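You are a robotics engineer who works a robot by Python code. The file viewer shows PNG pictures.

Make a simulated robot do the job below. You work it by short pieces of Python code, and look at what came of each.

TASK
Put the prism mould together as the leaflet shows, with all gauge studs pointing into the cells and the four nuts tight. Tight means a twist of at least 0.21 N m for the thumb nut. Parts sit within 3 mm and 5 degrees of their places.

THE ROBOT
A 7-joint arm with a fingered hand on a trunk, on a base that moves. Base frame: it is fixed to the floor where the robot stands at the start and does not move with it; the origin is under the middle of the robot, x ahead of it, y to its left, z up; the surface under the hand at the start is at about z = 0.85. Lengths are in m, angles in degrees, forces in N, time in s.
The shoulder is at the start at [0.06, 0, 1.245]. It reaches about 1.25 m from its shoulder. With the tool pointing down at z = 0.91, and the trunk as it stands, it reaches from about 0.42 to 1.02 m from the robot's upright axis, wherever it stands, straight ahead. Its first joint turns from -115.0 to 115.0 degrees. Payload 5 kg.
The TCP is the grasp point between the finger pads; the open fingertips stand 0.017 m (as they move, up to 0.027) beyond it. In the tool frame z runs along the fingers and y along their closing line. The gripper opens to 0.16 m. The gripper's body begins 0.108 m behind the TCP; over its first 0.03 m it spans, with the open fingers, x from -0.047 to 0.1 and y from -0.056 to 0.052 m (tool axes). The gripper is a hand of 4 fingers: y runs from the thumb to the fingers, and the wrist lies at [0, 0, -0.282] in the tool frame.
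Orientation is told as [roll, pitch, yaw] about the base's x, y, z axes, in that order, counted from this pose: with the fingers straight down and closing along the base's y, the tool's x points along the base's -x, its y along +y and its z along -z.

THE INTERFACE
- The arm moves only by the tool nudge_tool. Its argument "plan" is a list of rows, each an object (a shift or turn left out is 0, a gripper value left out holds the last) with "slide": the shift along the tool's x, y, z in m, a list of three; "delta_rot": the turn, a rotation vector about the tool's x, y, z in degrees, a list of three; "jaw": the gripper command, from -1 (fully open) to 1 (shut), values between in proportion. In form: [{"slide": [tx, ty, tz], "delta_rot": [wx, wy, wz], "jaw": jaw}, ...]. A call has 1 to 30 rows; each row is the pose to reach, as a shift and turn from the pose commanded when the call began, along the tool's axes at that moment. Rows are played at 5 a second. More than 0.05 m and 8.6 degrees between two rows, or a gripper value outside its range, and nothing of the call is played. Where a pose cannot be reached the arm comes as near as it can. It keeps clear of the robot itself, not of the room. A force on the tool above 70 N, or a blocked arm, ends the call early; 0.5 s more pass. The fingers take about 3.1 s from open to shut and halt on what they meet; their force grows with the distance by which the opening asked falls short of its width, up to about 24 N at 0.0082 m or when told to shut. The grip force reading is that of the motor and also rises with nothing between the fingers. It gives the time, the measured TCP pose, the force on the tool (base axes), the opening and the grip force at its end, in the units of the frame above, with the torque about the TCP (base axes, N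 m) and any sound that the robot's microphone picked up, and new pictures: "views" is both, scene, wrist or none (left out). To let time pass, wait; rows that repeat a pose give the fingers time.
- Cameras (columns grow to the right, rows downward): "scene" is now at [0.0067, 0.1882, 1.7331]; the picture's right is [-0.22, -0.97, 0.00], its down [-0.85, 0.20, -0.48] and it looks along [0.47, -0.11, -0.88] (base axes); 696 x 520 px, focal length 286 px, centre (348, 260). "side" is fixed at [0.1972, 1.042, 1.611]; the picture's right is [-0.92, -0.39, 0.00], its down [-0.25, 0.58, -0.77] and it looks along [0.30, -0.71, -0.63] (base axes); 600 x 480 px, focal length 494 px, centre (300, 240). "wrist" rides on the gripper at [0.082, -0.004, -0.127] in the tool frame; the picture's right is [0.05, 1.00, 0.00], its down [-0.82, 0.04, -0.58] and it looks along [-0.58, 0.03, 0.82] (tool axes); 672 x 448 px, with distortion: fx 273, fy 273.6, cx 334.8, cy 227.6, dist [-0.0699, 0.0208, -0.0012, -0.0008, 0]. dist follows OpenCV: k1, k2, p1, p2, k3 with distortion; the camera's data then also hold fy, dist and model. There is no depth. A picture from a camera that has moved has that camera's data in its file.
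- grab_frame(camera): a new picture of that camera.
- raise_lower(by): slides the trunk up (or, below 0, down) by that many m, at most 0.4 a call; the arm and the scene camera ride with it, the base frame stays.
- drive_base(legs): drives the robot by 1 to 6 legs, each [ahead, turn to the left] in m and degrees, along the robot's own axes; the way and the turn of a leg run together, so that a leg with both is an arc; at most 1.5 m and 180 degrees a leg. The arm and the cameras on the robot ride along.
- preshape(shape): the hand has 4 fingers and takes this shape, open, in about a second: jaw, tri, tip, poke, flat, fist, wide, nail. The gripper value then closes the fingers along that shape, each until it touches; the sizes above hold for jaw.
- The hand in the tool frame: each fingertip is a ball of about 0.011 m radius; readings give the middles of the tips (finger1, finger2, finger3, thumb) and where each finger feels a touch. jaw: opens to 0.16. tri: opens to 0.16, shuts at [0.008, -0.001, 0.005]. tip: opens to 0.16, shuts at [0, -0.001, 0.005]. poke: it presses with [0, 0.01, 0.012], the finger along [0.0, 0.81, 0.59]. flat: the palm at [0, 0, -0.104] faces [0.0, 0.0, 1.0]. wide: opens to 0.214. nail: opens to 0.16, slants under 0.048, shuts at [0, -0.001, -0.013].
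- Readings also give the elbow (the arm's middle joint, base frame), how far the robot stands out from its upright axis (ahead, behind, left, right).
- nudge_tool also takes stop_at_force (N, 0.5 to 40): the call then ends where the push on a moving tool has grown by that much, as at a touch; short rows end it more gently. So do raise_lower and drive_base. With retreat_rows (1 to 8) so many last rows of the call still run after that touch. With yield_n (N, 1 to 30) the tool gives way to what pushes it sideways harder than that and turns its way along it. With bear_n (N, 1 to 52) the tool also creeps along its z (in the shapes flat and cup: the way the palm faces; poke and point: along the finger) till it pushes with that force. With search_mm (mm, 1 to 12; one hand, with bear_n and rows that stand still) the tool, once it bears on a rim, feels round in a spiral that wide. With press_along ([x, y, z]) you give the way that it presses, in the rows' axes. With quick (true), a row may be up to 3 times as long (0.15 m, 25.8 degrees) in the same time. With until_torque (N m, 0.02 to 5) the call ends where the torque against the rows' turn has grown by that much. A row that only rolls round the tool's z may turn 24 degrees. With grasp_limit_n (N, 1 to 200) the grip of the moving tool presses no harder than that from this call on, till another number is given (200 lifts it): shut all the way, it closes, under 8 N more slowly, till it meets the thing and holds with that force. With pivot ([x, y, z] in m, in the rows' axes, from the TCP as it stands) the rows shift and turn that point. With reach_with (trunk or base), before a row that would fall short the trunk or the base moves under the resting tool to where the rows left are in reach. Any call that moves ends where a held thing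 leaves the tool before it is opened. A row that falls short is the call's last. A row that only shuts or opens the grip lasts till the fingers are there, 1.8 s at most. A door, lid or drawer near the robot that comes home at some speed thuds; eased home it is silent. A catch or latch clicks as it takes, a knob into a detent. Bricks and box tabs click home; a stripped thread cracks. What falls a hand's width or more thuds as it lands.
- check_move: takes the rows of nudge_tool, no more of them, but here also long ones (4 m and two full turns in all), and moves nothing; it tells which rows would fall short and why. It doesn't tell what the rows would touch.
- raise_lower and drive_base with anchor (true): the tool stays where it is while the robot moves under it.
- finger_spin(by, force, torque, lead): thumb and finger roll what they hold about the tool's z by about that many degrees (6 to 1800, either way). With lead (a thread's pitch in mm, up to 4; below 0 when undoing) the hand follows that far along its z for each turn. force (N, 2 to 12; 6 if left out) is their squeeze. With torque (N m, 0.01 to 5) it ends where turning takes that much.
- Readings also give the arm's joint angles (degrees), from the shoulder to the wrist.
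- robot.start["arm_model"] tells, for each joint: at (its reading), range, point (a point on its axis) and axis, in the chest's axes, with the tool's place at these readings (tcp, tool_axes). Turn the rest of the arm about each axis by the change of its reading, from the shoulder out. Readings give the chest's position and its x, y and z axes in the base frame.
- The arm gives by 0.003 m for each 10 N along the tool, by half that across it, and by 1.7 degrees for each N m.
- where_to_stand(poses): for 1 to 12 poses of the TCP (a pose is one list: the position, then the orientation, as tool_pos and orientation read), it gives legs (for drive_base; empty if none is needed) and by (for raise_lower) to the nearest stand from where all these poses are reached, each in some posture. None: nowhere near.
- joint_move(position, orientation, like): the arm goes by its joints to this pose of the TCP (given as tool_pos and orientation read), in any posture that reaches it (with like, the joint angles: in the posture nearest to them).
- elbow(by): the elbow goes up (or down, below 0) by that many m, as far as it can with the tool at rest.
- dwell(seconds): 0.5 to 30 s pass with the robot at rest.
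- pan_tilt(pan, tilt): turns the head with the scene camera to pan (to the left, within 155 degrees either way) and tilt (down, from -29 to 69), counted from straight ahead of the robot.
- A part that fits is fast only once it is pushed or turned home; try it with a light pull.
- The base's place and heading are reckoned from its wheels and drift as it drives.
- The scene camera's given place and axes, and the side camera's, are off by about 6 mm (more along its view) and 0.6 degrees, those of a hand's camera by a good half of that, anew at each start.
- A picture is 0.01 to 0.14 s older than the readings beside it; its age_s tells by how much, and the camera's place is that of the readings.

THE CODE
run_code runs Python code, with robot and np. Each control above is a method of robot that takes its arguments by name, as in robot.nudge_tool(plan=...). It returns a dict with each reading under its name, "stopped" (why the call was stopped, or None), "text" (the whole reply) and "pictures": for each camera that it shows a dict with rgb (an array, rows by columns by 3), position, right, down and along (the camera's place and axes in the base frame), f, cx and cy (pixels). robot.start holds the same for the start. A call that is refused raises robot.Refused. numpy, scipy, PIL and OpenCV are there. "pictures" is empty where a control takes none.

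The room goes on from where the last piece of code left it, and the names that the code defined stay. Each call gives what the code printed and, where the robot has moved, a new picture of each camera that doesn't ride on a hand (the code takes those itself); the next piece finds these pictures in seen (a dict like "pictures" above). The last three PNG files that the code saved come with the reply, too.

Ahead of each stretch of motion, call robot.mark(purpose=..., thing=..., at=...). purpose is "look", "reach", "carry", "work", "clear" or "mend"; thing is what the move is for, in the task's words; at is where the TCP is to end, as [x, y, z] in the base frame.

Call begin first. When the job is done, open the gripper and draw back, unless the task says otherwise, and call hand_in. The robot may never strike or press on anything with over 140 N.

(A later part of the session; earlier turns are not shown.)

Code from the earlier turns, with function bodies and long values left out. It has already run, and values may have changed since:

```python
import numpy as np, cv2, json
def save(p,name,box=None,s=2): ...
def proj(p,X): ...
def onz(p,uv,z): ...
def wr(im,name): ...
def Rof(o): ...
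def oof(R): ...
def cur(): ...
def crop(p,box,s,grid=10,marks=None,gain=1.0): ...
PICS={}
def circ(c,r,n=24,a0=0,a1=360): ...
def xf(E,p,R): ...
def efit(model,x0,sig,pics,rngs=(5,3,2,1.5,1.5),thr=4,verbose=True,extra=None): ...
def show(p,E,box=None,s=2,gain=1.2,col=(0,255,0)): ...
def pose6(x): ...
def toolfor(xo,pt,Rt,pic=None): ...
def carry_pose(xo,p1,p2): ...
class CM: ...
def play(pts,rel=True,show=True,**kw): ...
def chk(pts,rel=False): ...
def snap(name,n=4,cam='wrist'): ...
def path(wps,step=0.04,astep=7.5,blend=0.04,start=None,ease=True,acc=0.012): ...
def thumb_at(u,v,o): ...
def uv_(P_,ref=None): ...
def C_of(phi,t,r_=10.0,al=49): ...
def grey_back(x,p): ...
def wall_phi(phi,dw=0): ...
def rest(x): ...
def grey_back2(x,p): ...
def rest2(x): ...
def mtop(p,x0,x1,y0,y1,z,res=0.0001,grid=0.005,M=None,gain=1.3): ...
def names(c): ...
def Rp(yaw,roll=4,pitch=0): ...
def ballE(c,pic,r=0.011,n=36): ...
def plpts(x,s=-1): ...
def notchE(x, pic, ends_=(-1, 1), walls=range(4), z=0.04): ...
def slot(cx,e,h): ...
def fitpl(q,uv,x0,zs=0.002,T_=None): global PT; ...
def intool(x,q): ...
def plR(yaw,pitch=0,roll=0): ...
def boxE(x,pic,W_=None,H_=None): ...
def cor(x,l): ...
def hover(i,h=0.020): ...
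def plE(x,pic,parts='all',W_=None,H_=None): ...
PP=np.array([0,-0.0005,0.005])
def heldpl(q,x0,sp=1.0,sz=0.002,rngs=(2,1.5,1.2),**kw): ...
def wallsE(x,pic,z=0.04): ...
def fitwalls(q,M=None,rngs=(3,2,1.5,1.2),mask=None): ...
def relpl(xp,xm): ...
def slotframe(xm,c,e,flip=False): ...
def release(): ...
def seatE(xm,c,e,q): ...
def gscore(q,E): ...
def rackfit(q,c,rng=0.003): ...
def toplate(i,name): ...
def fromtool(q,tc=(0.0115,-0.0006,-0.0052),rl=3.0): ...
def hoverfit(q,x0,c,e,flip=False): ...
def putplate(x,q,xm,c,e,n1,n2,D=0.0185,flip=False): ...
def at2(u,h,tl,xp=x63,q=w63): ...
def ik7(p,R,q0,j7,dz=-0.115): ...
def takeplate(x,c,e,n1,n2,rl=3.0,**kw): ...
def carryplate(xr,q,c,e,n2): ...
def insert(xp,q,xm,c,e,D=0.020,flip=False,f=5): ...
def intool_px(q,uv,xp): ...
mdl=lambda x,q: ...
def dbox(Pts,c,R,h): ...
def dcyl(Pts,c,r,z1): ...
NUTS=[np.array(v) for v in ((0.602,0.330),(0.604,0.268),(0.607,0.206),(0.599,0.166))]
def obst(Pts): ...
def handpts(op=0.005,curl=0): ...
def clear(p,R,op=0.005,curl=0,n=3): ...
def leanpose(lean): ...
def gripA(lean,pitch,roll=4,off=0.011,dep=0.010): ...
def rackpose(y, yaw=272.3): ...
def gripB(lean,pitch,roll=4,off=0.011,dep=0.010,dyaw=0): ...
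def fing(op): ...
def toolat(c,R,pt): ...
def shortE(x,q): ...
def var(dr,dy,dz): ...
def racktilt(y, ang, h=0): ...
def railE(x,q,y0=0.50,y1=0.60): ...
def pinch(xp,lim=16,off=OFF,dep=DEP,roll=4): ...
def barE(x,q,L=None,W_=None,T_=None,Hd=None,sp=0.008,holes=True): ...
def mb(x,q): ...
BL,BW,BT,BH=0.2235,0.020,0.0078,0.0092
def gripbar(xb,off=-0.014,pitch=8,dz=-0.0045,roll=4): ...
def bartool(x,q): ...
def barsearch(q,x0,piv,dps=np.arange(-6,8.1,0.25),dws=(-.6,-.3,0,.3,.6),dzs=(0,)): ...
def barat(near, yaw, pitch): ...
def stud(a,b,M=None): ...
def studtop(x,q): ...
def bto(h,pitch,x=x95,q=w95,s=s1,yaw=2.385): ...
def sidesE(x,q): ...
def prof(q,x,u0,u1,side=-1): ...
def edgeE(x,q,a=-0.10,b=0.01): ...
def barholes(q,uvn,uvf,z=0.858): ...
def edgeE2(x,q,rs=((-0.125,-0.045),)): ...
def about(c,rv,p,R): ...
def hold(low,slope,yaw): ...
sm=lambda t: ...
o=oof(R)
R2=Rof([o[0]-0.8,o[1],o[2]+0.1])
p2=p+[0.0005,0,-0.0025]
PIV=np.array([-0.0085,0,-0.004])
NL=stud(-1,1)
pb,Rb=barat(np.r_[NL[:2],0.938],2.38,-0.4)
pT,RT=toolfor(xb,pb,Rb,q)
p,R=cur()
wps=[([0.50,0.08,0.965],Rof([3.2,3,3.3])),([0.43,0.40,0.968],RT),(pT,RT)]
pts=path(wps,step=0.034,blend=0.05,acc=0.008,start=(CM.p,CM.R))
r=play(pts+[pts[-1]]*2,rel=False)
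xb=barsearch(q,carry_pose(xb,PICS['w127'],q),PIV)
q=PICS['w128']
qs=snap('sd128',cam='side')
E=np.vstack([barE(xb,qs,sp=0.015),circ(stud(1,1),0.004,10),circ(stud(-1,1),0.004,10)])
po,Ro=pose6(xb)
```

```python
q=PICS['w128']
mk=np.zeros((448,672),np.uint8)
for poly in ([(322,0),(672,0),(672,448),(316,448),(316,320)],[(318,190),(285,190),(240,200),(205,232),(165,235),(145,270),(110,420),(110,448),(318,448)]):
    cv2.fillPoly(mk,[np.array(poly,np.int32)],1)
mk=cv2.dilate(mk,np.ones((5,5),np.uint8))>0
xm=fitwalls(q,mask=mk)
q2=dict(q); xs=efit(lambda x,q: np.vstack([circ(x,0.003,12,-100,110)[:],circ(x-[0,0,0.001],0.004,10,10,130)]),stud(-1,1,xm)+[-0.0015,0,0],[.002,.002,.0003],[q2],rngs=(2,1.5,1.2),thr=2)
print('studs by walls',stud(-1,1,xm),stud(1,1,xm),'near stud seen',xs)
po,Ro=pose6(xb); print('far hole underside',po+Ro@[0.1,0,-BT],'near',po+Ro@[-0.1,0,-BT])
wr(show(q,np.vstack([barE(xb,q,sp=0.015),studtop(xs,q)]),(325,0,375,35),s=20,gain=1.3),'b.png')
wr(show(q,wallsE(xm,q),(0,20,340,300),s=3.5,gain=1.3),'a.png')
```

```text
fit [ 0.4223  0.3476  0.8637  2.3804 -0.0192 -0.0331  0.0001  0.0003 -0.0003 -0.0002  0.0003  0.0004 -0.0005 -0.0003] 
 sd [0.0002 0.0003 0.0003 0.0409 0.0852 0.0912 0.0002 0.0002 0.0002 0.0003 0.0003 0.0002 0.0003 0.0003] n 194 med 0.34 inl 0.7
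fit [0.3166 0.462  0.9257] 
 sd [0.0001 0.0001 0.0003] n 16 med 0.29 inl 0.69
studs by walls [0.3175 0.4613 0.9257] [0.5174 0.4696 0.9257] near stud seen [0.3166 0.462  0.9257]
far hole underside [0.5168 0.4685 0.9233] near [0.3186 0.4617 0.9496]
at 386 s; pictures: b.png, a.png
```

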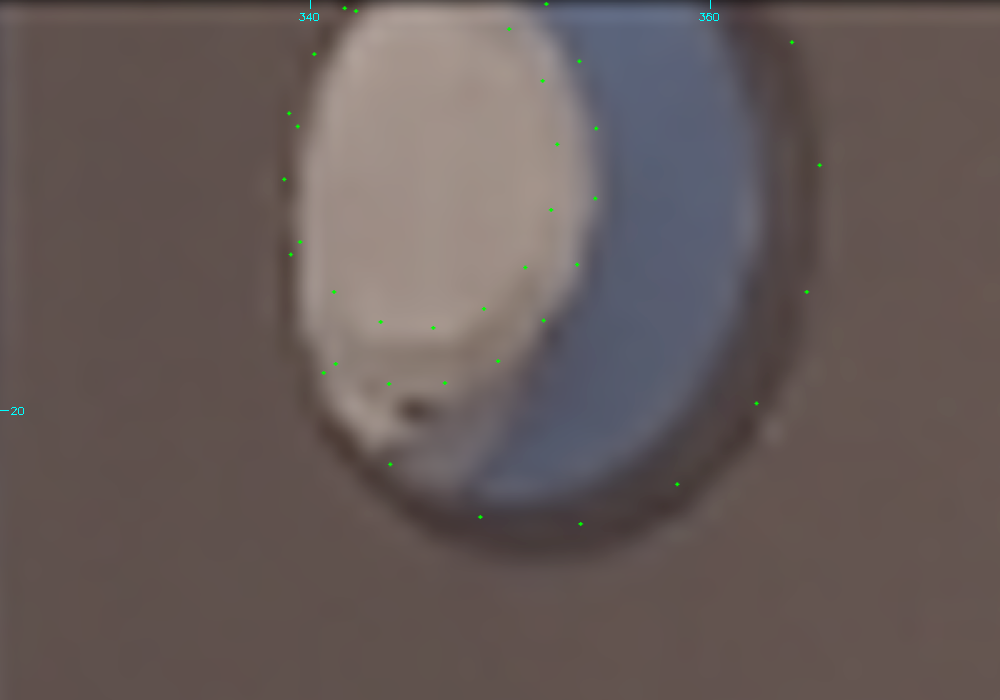

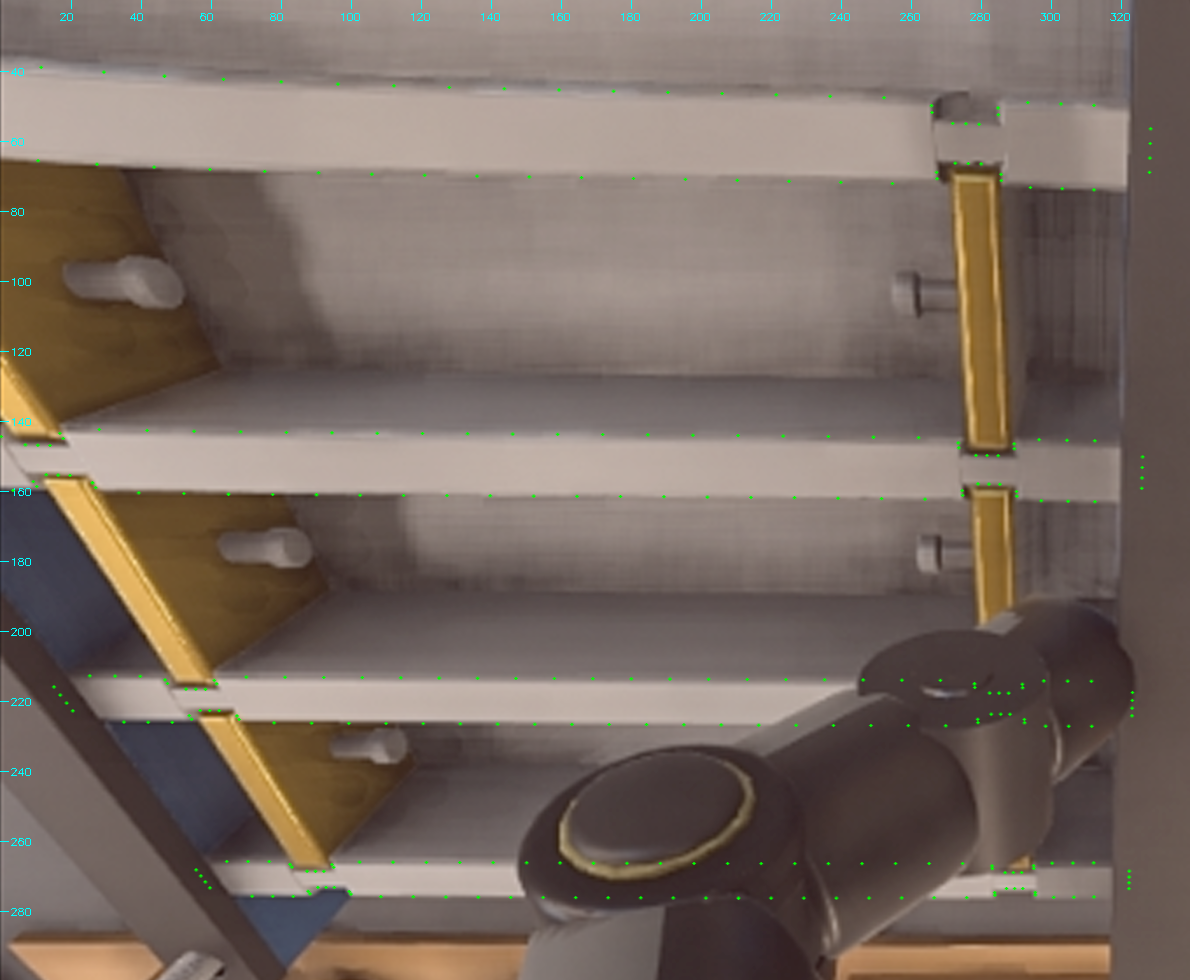

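```python
SN=np.array([0.3170,0.4618,0.9257]); 
pb,Rb=barat(SN+[0,0,0.002],2.38,1.4)
print('far',pb+Rb@[0.1,0,-BT])
pT,RT=toolfor(xb,pb,Rb,q); print(pT,oof(RT))
pts=path([(pT,RT)],step=0.004,astep=1.5,acc=0.002); print(len(pts),chk(pts,True))
r=play(pts+[pts[-1]]*2,stop_at_force=5)
print([l for l in r['text'].split('\n') if l.startswith(('touch','mean'))])
q=snap('w129'); save(q,'a.png',s=2)
xb=barsearch(q,carry_pose(xb,PICS['w128'],q),PIV)
xm=fitwalls(q,mask=mk)
xs=efit(lambda x,q: np.vstack([circ(x,0.003,14,-120,130)[:],circ(x-[0,0,0.001],0.004,10,10,130)]),stud(-1,1,xm)+[-0.0005,0.0005,0],[.002,.002,.0003],[q],rngs=(2,1.5,1.2),thr=2)
print('studs by walls',stud(-1,1,xm),stud(1,1,xm),'near stud seen',xs)
po,Ro=pose6(xb); print('near hole underside',po+Ro@[-0.1,0,-BT],'far',po+Ro@[0.1,0,-BT])
wr(show(q,np.vstack([barE(xb,q,sp=0.015),studtop(xs,q)]),(325,0,375,35),s=20,gain=1.3),'b.png')
qs=snap('sd129',cam='side'); wr(crop(qs,(240,280,390,350),9,gain=1.5),'c.png')
```

```text
far [0.5168 0.4701 0.9228]
[0.4091 0.4662 0.9345] [ 3.6926 -6.0234  2.4027]
6 every row is in reach
t 387.7 pos [0.4098, 0.4673, 0.935] ori [3.4, -5.8, 2.6] F [-0.9, -0.3, -2.1] M [0.03, 0.01, -0.01] open 0.0169 grip 21.7 stopped None
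['mean force: [-0.34, -0.12, -2.76]', 'touch: [-, [-0.0001, 0.0104, 0.0047], -, [0.0, -0.0098, 0.0042]]']
fit [ 0.4169  0.4655  0.9343 -0.2634  1.4629  2.4377] 
 sd [0.0001 0.0001 0.0004 0.8724 0.1996 0.0427] n 73 med 0.21 inl 0.86
tips in bar [[-6.6, 19.0, -3.5], [-7.5, -18.3, -2.5]] bar rot in tool [-3.77  7.32 -0.56]
fit [ 0.423   0.3477  0.8641  2.6829  0.0429 -0.0195 -0.0004  0.0003 -0.0003  0.0003  0.0001  0.     -0.0004  0.0003] 
 sd [0.0003 0.0003 0.0003 0.0559 0.0837 0.0913 0.0003 0.0002 0.0002 0.0003 0.0003 0.0003 0.0003 0.0003] n 189 med 0.36 inl 0.69
fit [0.3167 0.4613 0.9261] 
 sd [0.0001 0.0001 0.0003] n 20 med 0.06 inl 1.0
studs by walls [0.3176 0.4609 0.9261] [0.5173 0.4702 0.9261] near stud seen [0.3167 0.4613 0.9261]
near hole underside [0.3169 0.4612 0.929 ] far [0.5166 0.4697 0.9239]
at 388 s; pictures: scene, side, a.png, b.png, c.png
```

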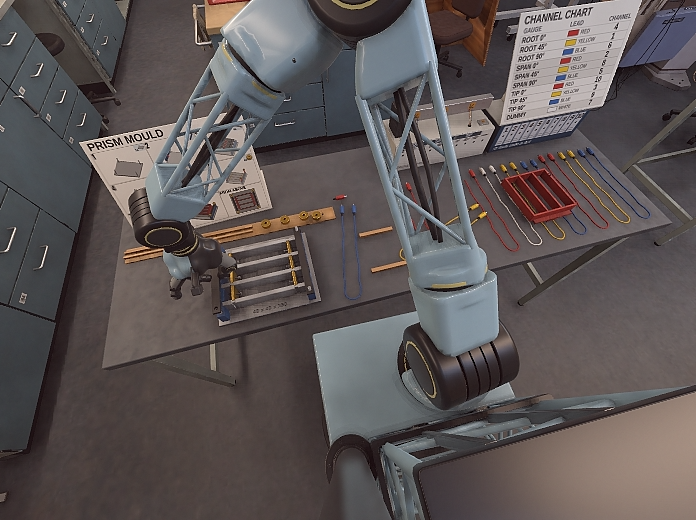

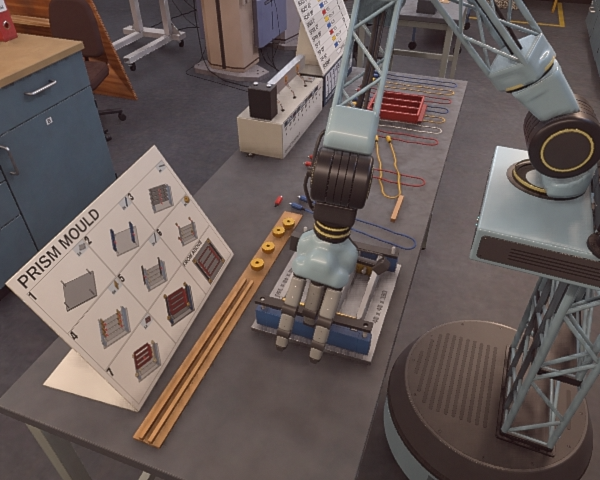

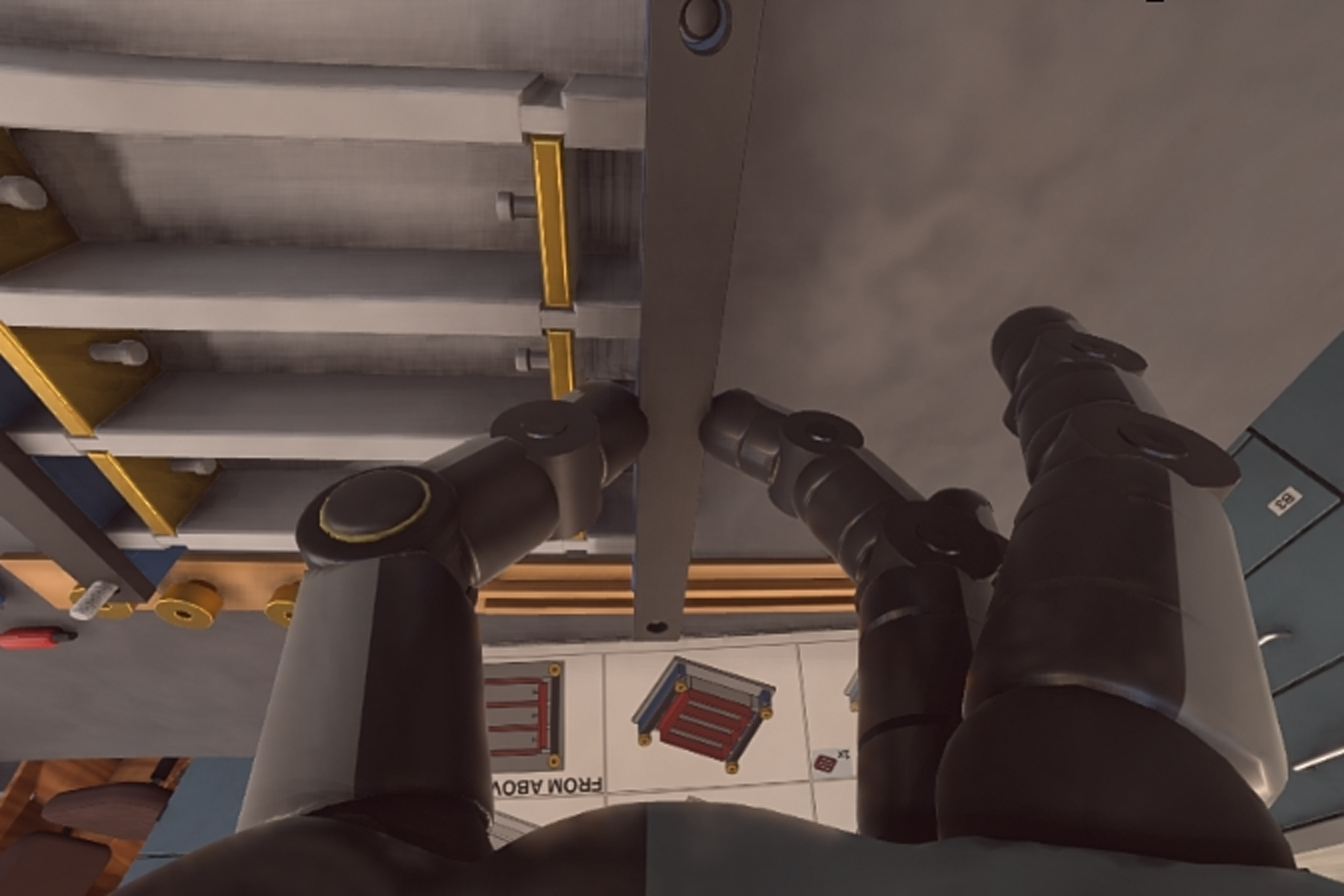

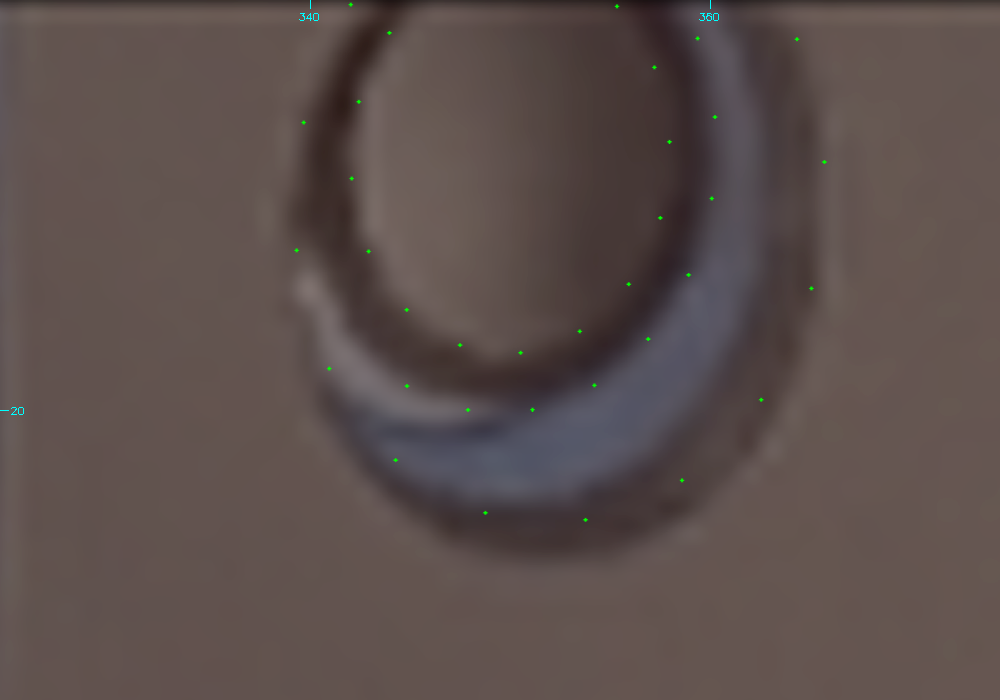

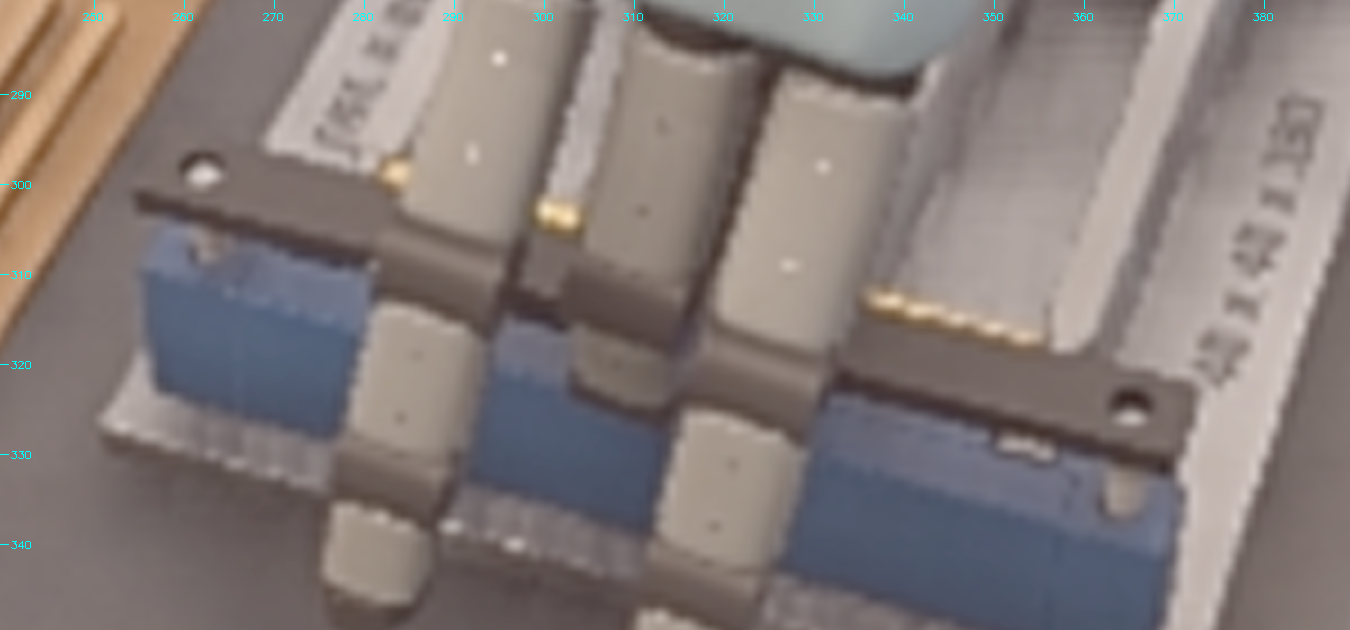

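```python
pb,Rb=barat(np.r_[xs[:2]+[-0.0003,0],0.9275],2.5,0.8); p1,R1=toolfor(xb,pb,Rb,q)
pb,Rb=barat(np.r_[xs[:2]+[-0.0003,0],0.9150],2.5,-0.2); p2,R2=toolfor(xb,pb,Rb,q)
pts=path([(p1,R1),(p2,R2)],step=0.003,astep=1.5,acc=0.002,blend=0.001); print(len(pts),chk(pts,True))
r=play(pts+[pts[-1]]*2,stop_at_force=5)
print([l for l in r['text'].split('\n') if l.startswith(('touch','mean'))])
q=snap('w130'); save(q,'a.png',s=2)
xb=barsearch(q,carry_pose(xb,PICS['w129'],q),PIV)
po,Ro=pose6(xb); print('near hole underside',po+Ro@[-0.1,0,-BT],'far',po+Ro@[0.1,0,-BT])
qs=snap('sd130',cam='side'); wr(crop(qs,(240,280,390,350),9,gain=1.5),'c.png')
```

```text
6 every row is in reach
t 389.5 pos [0.4078, 0.4668, 0.9234] ori [3.9, -7.6, 2.5] F [0.4, -0.2, -2.9] M [-0.02, 0.02, -0.02] open 0.0169 grip 22.0 stopped None
['mean force: [0.14, -0.34, -2.6]', 'touch: [-, [-0.0003, 0.0101, 0.0047], -, [0.0001, -0.0105, 0.0041]]']
fit [ 0.4162  0.4651  0.923  -0.103  -0.8786  2.2406] 
 sd [0.0001 0.0001 0.0004 0.8894 0.2284 0.0509] n 69 med 0.28 inl 0.78
tips in bar [[-7.1, 19.3, -3.6], [-7.8, -18.1, -2.9]] bar rot in tool [-4.12  6.57 -0.75]
near hole underside [0.3165 0.4612 0.9137] far [0.5163 0.469  0.9167]
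at 390 s; pictures: scene, side, a.png, c.png
```

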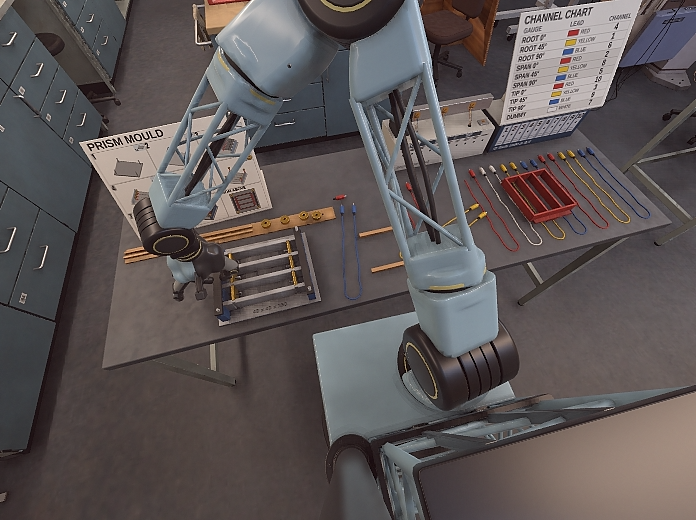

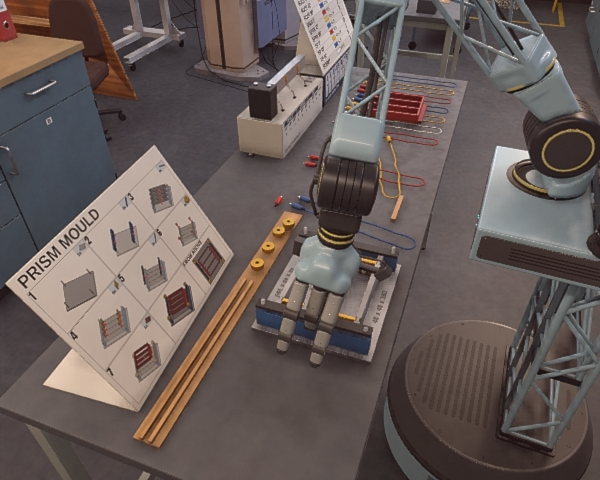

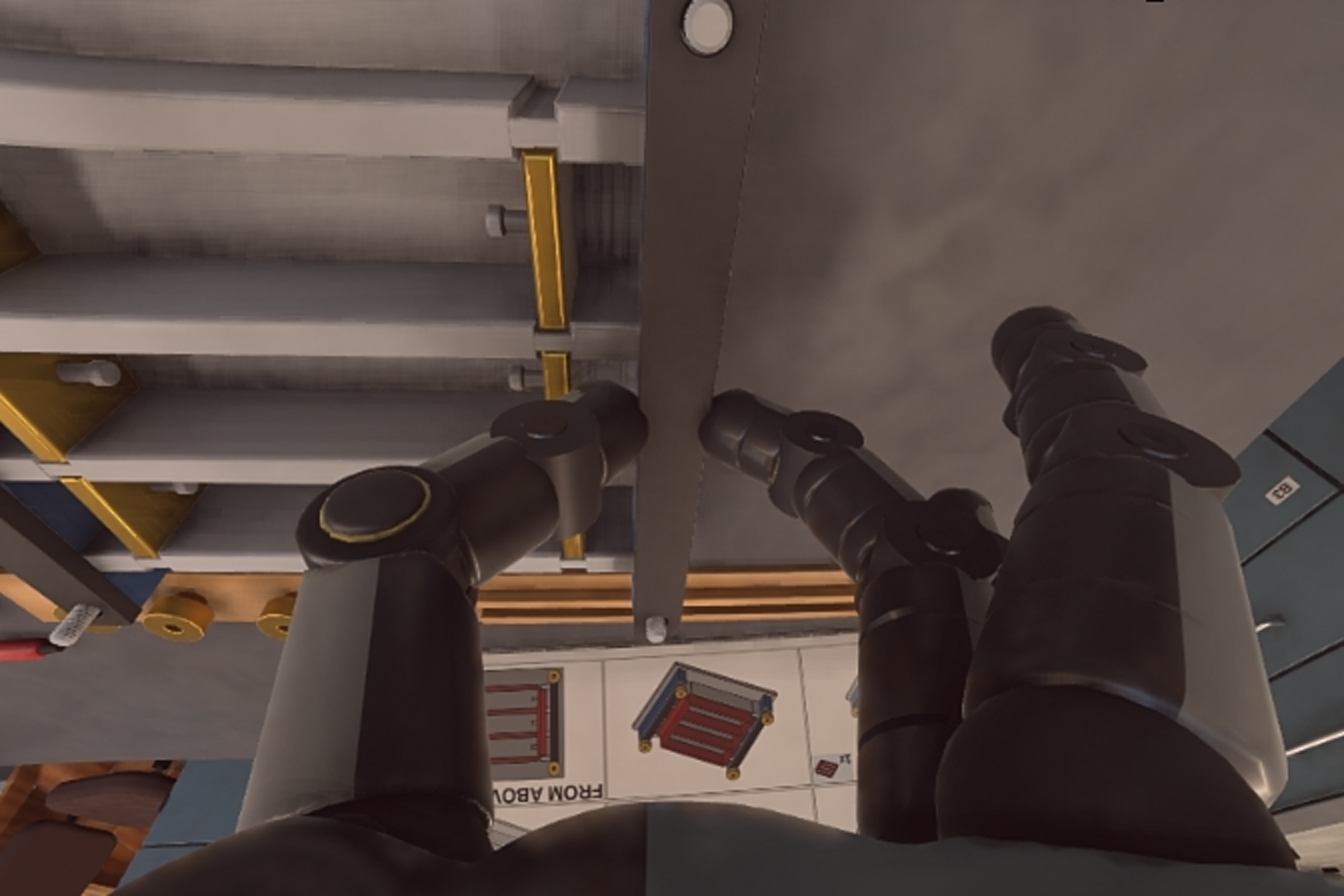

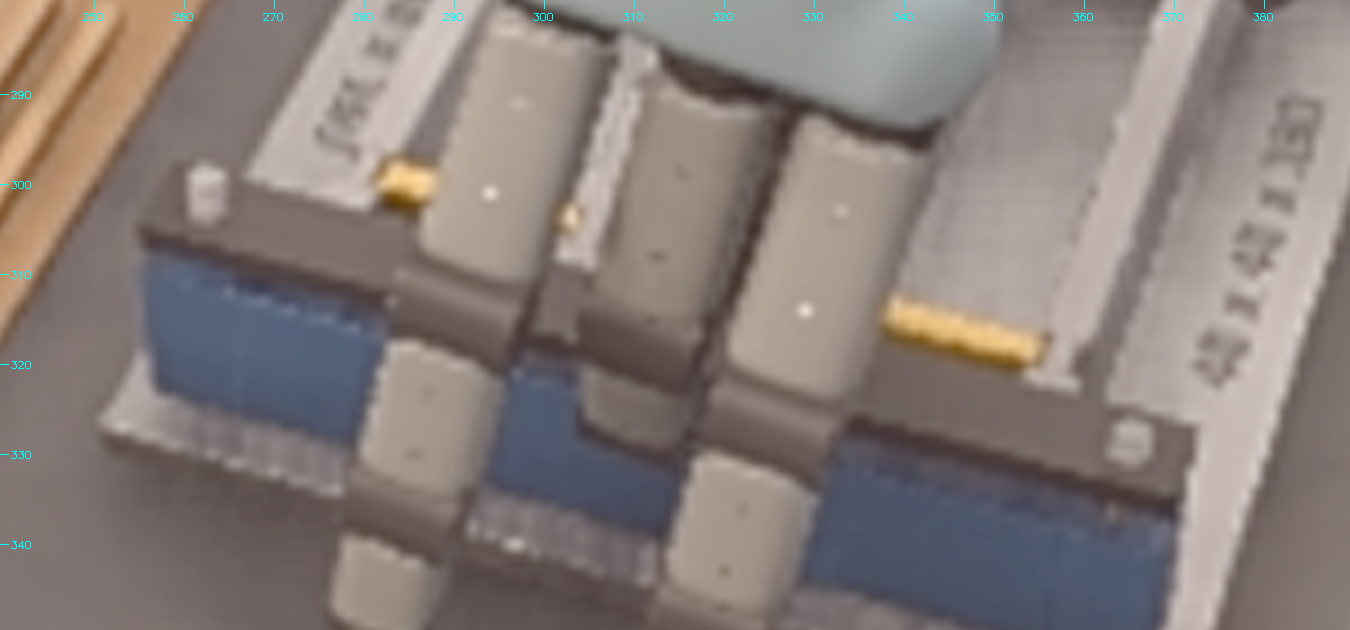

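```python
p,R=cur(); p1=p-[0,0,0.004]
r=play([(p-[0,0,0.002],R),(p1,R),(p1,R)],stop_at_force=5)
robot.mark(purpose='clear',thing='second black clamp bar',at=[0.42,0.455,0.965])
p,R=cur()
pts=[(p,R,0.028),(p,R,0.028)]+path([(p+[0,0,0.026],R,0.028),(np.array([0.425,0.452,0.968]),Rof([2,-2,2.3]),0.038)],step=0.016,blend=0.01)
r=play(pts+[pts[-1]])
q=snap('w131'); save(q,'a.png',s=2)
qs=snap('sd131',cam='side')
xseat=np.r_[(stud(-1,1)+stud(1,1))[:2]/2,0.9048+BT,0,0,2.38]
wr(np.vstack([crop(qs,(240,280,390,350),9,gain=1.5),show(qs,barE(xseat,qs,sp=0.015),(240,280,390,350),s=9,gain=1.5)]),'c.png')
```

```text
t 390.3 pos [0.4087, 0.467, 0.9201] ori [3.9, -7.4, 2.5] F [0.0, 0.0, -1.3] M [0.02, 0.01, -0.04] open 0.0169 grip 21.3 stopped None
t 393.1 pos [0.4237, 0.4509, 0.9691] ori [1.8, -2.2, 2.6] F [0.6, -0.3, 0.4] M [0.0, 0.02, -0.01] open 0.0361 grip 0.2 stopped None
at 393 s; pictures: scene, side, a.png, c.png
```

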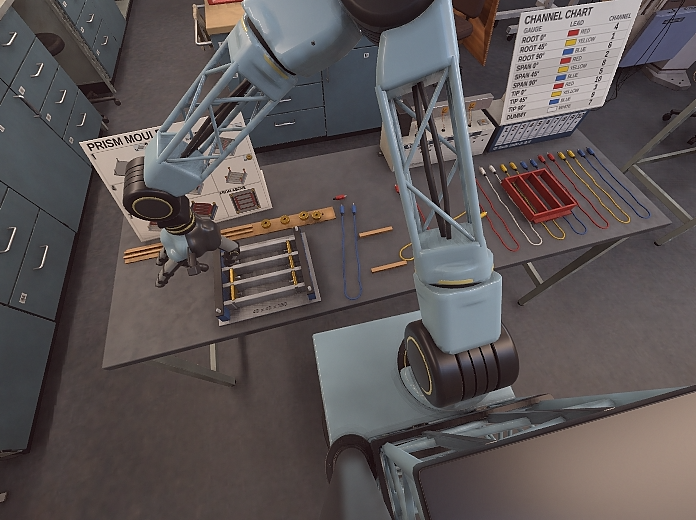

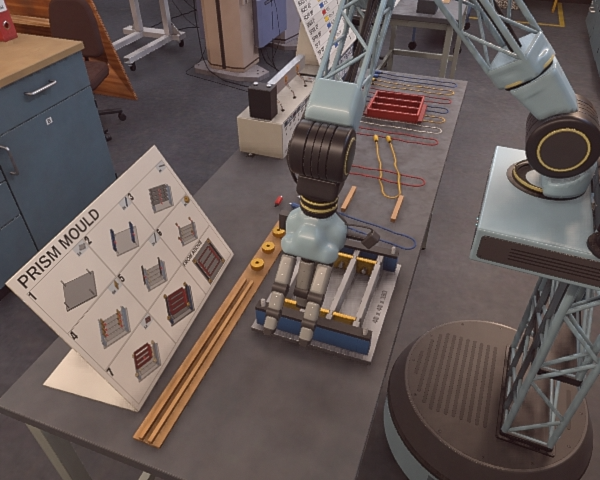

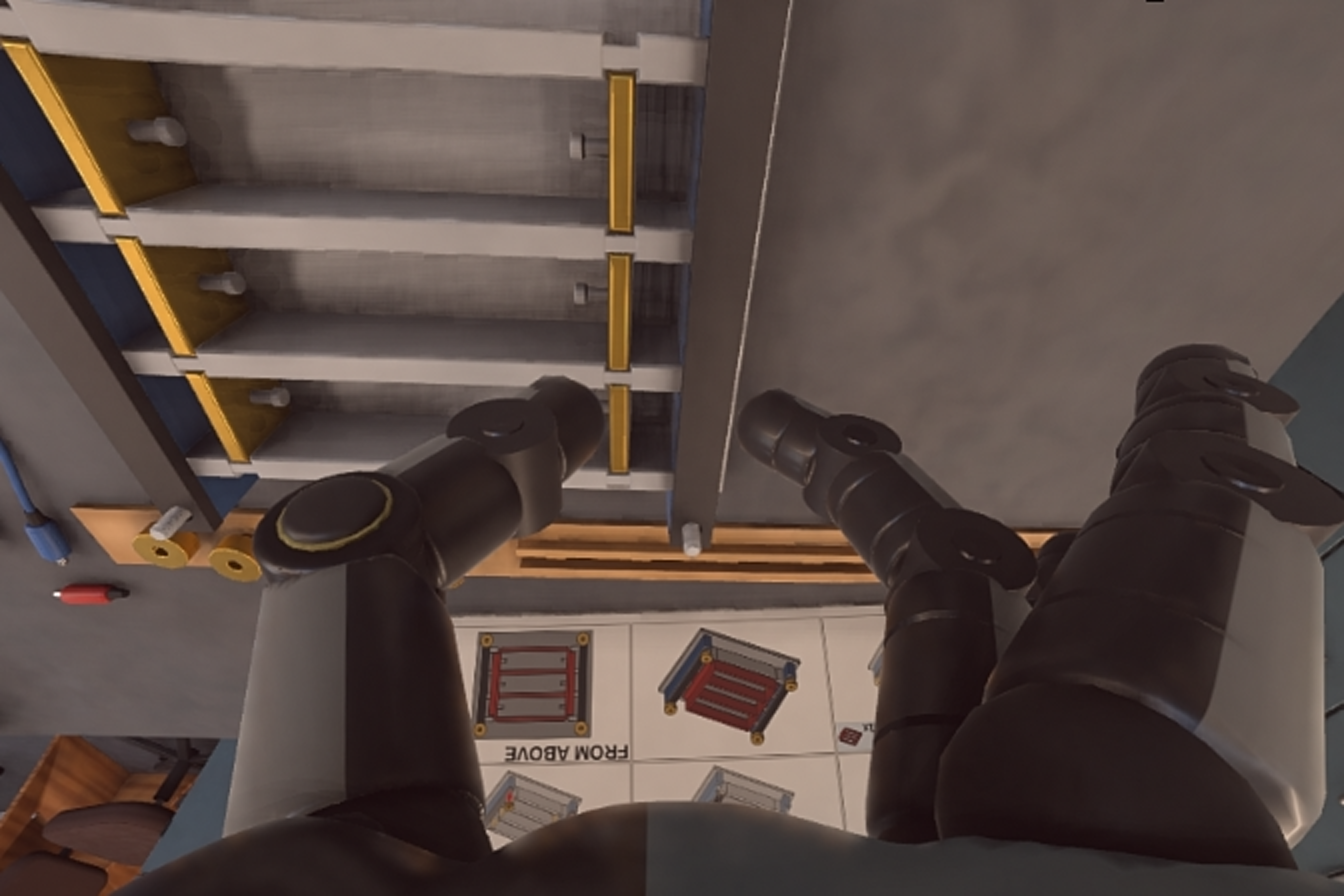

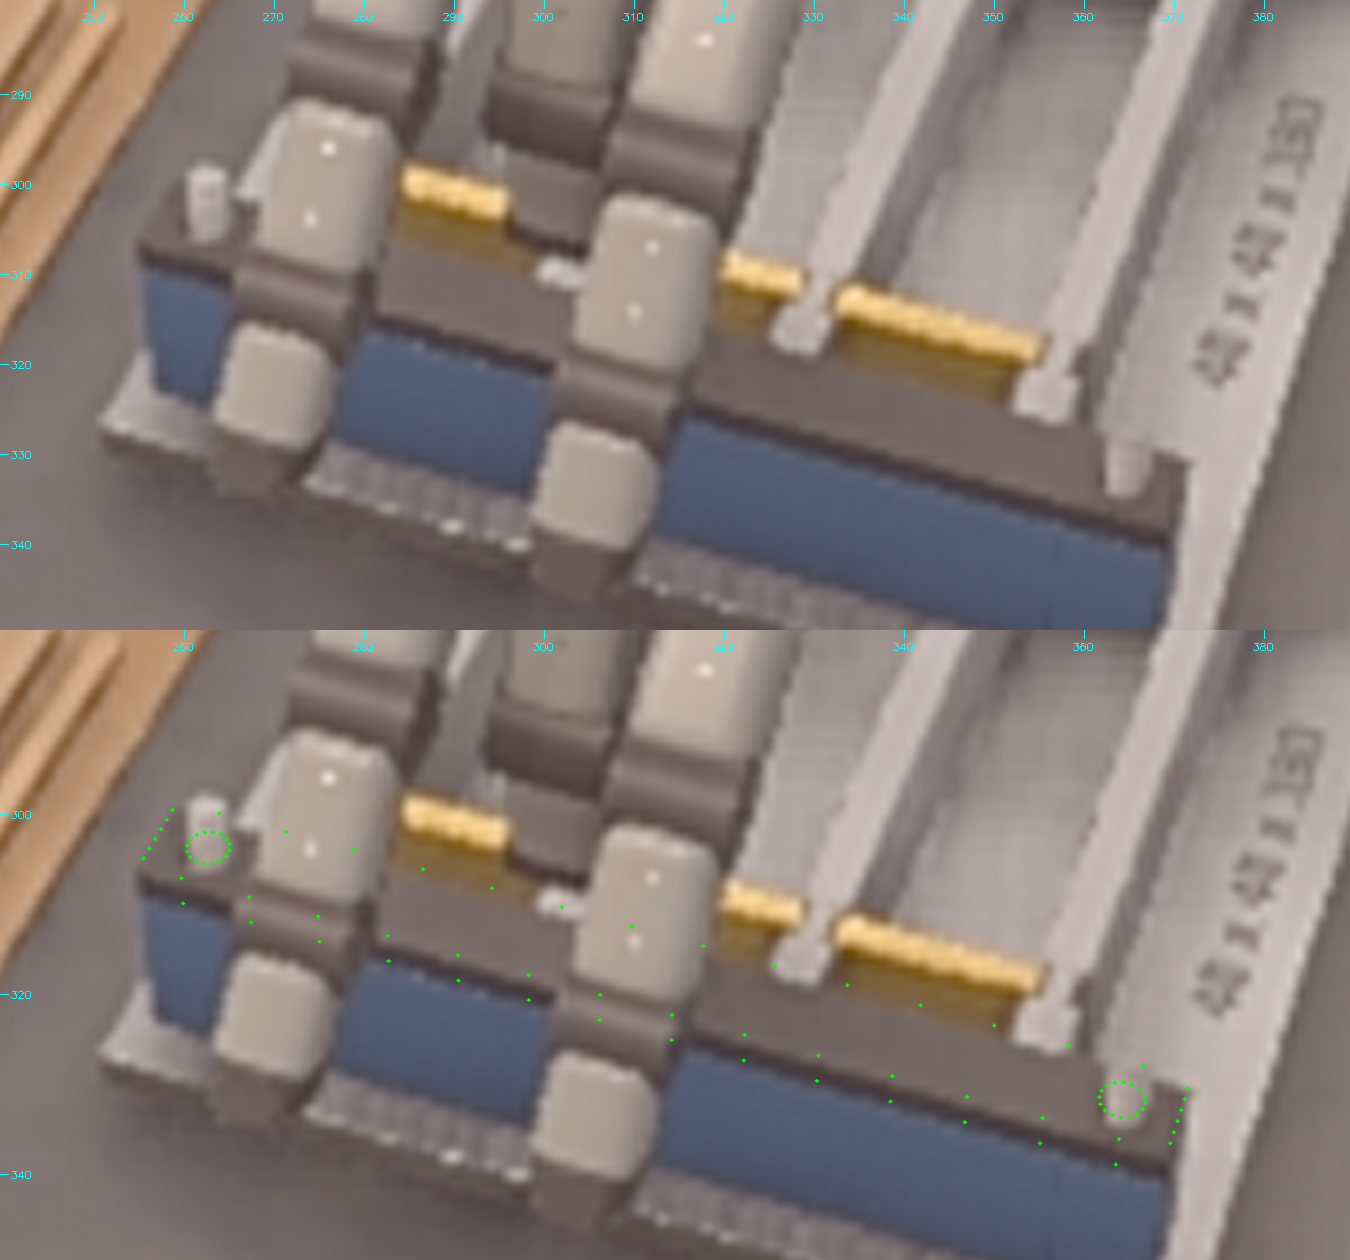

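```python
print(NUTS)
NA=np.array([0.602,0.330,0.875]); Rn=Rof([1.5,0,2.3])
pg=NA+[0,0,-0.0055]-Rn@PP
robot.mark(purpose='reach',thing='first brass thumb nut',at=pg.round(4).tolist())
pts=path([([0.585,0.345,0.968],Rn,0.042),(pg+[0,0,0.032],Rn,0.042)],step=0.036,blend=0.03,start=(CM.p,CM.R))
print(len(pts),chk(pts),[clear(a,b,0.042,0,1)[0] for a,b,_ in pts],clear(pg,Rn,0.04,0,4),clear(pg,Rn,0.026,1,4))
r=play(pts+[pts[-1]],rel=False)
q=snap('w132'); save(q,'a.png',s=2); wr(crop(q,(270,130,410,240),9,gain=1.3),'b.png')
```

```text
[array([0.602, 0.33 ]), array([0.604, 0.268]), array([0.607, 0.206]), array([0.599, 0.166])]
11 every row is in reach [(47.4, 'grey', 15), (47.1, 'grey', 15), (46.9, 'stud', 0), (42.1, 'stud', 0), (52.5, 'grey', 15), (48.5, 'stud', 45), (46.9, 'stud', 45), (43.1, 'stud', 45), (35.4, 'stud', 45), (27.7, 'nut', 15), (19.8, 'nut', 15)] [(-0.1, 'nut', 17), (3.3, 'rail', 0), (7.7, 'table', 15), (27.5, 'blue', 45)] [(-1.5, 'nut', 15), (7.9, 'table', 15), (8.1, 'rail', 1), (21.4, 'base', 45)]
t 395.8 pos [0.603, 0.33, 0.9058] ori [1.4, -0.1, 2.3] F [0.6, -0.8, -0.3] M [-0.01, -0.01, 0.01] open 0.0405 grip 0.0 stopped None
at 396 s; pictures: scene, side, a.png, b.png
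```

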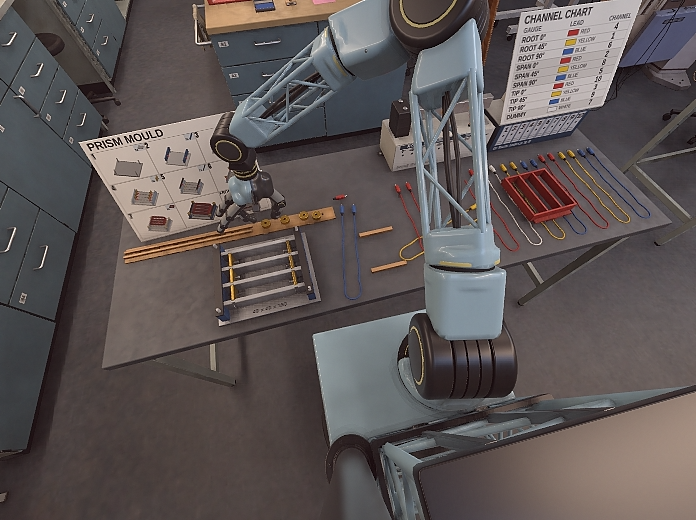

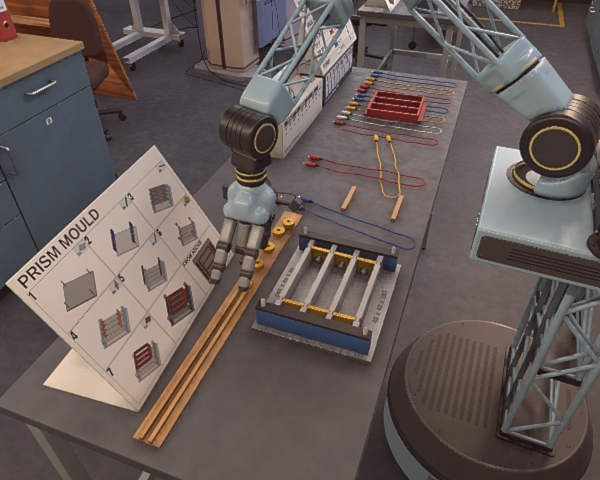

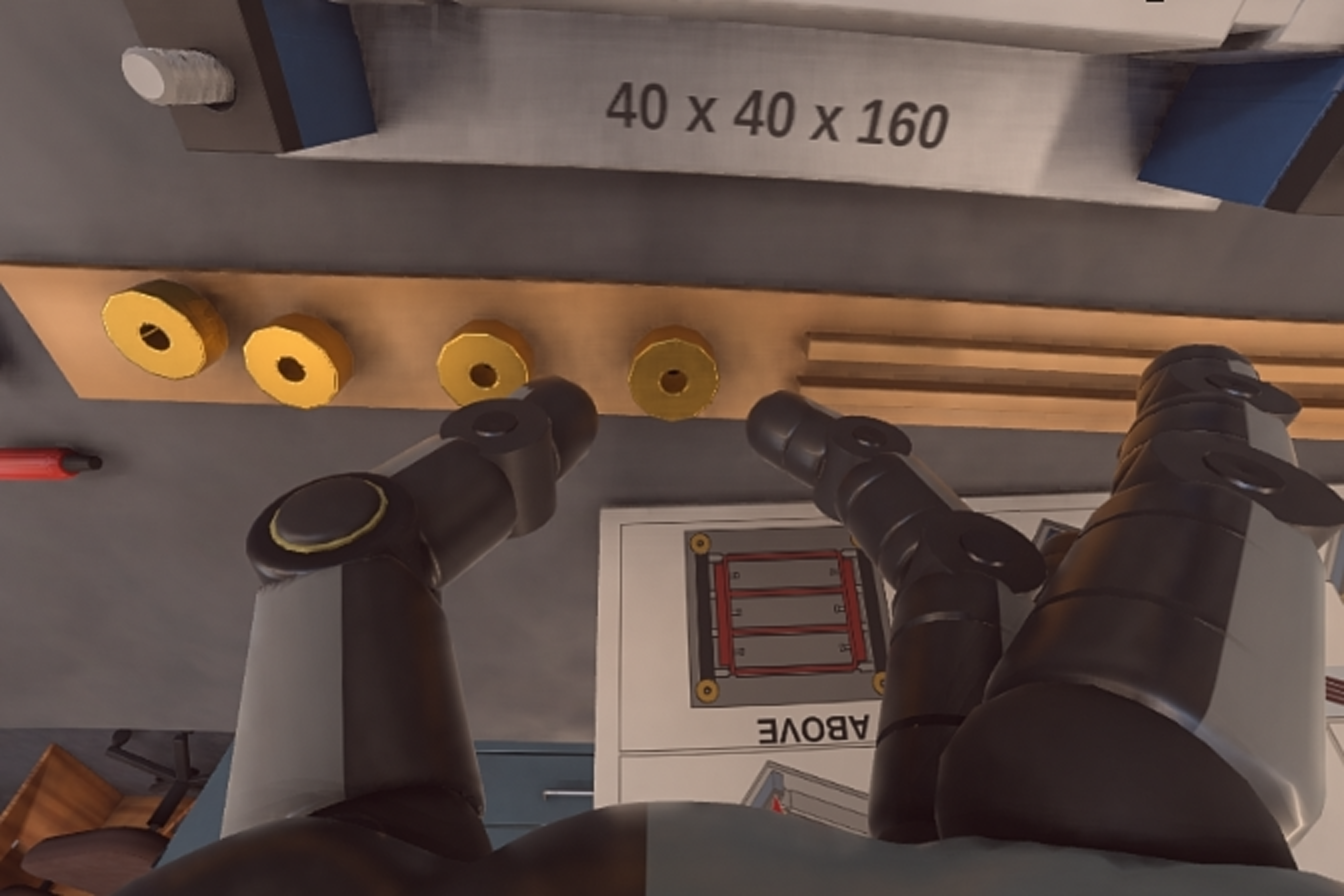

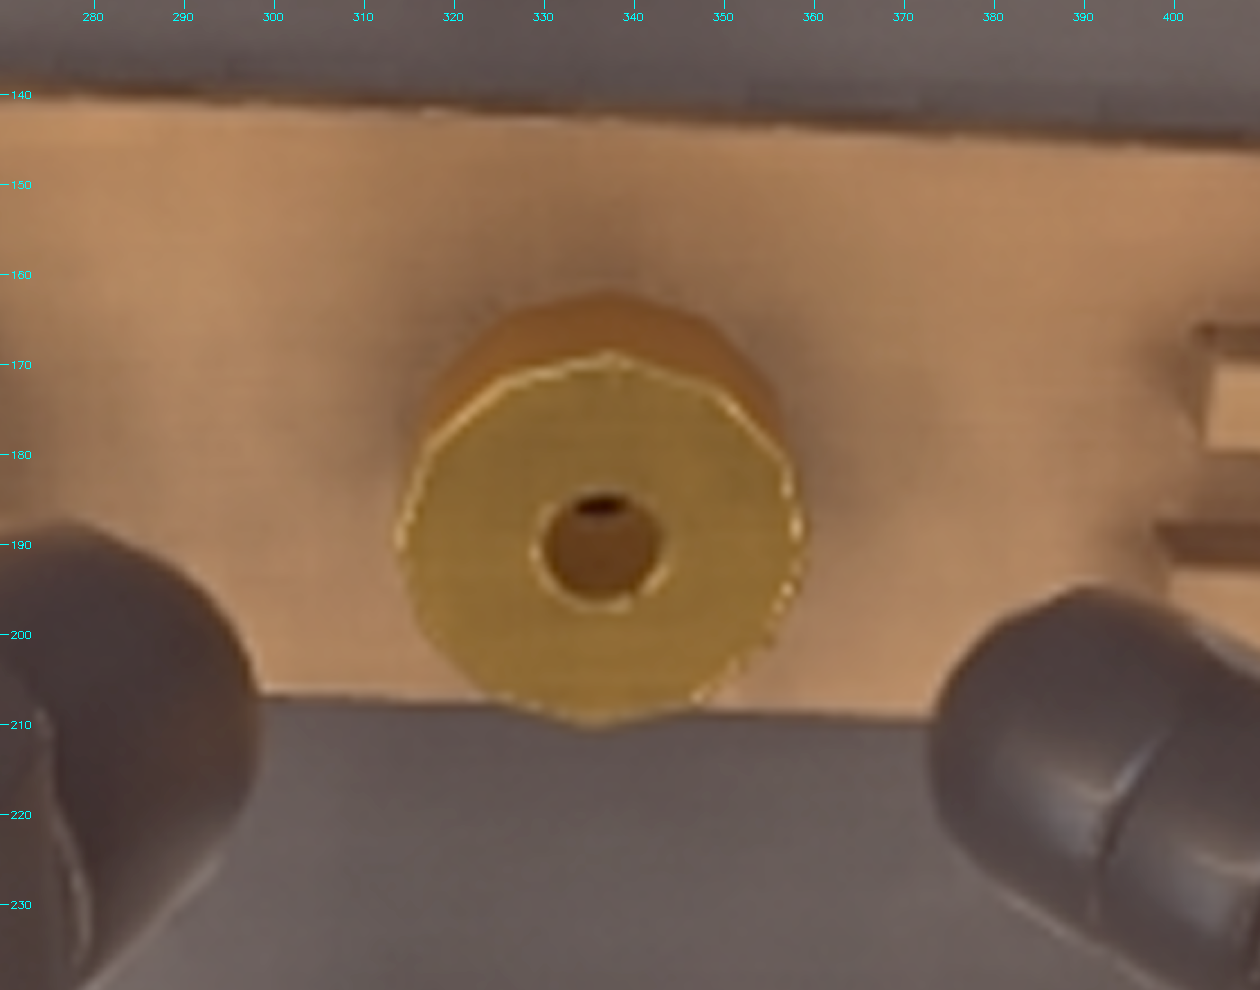

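```python
def nutE(x,q,Rr=None,Hh=None,rh=0.0046,low=True):
    # x: centre of top face (+ optional roll,pitch)
    Rr=Rr or NR_; Hh=Hh or NH_
    Ro=plR(0,x[4],x[3]) if len(x)>=5 else np.eye(3); c=np.array(x[:3])
    d=Ro.T@(q['position']-c); a=np.degrees(np.arctan2(d[1],d[0]))
    if '_a' not in q or abs((q['_a']-a+180)%360-180)>8: q['_a']=a
    E=[circ([0,0,0],Rr,36),circ([0,0,0],rh,14)]
    if low: E.append(circ([0,0,-Hh],Rr,12,a-60,a+60))
    return xf(np.vstack(E),c,Ro)
NR_,NH_=0.014,0.011
q=PICS['w132']
def m4(x,q): return np.vstack([nutE(np.r_[x[2*i:2*i+2],x[8]],q,x[9],x[10],x[11]) for i in range(4)])
qq=dict(q); mk2=np.zeros((448,672),np.uint8); cv2.circle(mk2,(278,211),25,1,-1); cv2.circle(mk2,(247,212),28,1,-1); qq['mask']=mk2>0
ini=[onz(q,np.array(u,float),0.875)[:2] for u in ((336.3,190.3),(241.5,187.5),(145.5,184.5),(77,168))]; print(ini)
x=efit(m4,np.r_[np.concatenate(ini),0.875,0.014,0.011,0.0046],[.002]*8+[.0001,.001,.002,.001],[qq],rngs=(3,2,1.5,1.2),thr=3)
wr(show(q,m4(x,q),(40,130,380,220),s=4.5,gain=1.3),'a.png')
ims=[]
for n in ['w114','w115','w118','w97']:
    p_=PICS[n]; uv=proj(p_,m4(x,p_)[:,:3]); uv=uv[(uv[:,0]>0)&(uv[:,0]<672)]; a=np.nanmin(uv,0)-8
    ims.append(show(p_,m4(x,p_),(int(max(a[0],0)),int(a[1])-8,int(max(a[0],0))+180,int(a[1])+47),s=7,gain=1.3))
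wr(np.vstack(ims),'b.png')
```

```text
[array([0.6037, 0.3303]), array([0.6064, 0.2686]), array([0.6089, 0.2055]), array([0.6002, 0.1643])]
fit [0.6037 0.3304 0.6063 0.2685 0.6087 0.2053 0.6003 0.1643 0.875  0.0147 0.0117 0.0044] 
 sd [0.0001 0.0001 0.0001 0.0001 0.0001 0.0001 0.0001 0.0001 0.0001 0.     0.0002 0.0001] n 223 med 0.2 inl 0.9
at 396 s; pictures: a.png, b.png
```

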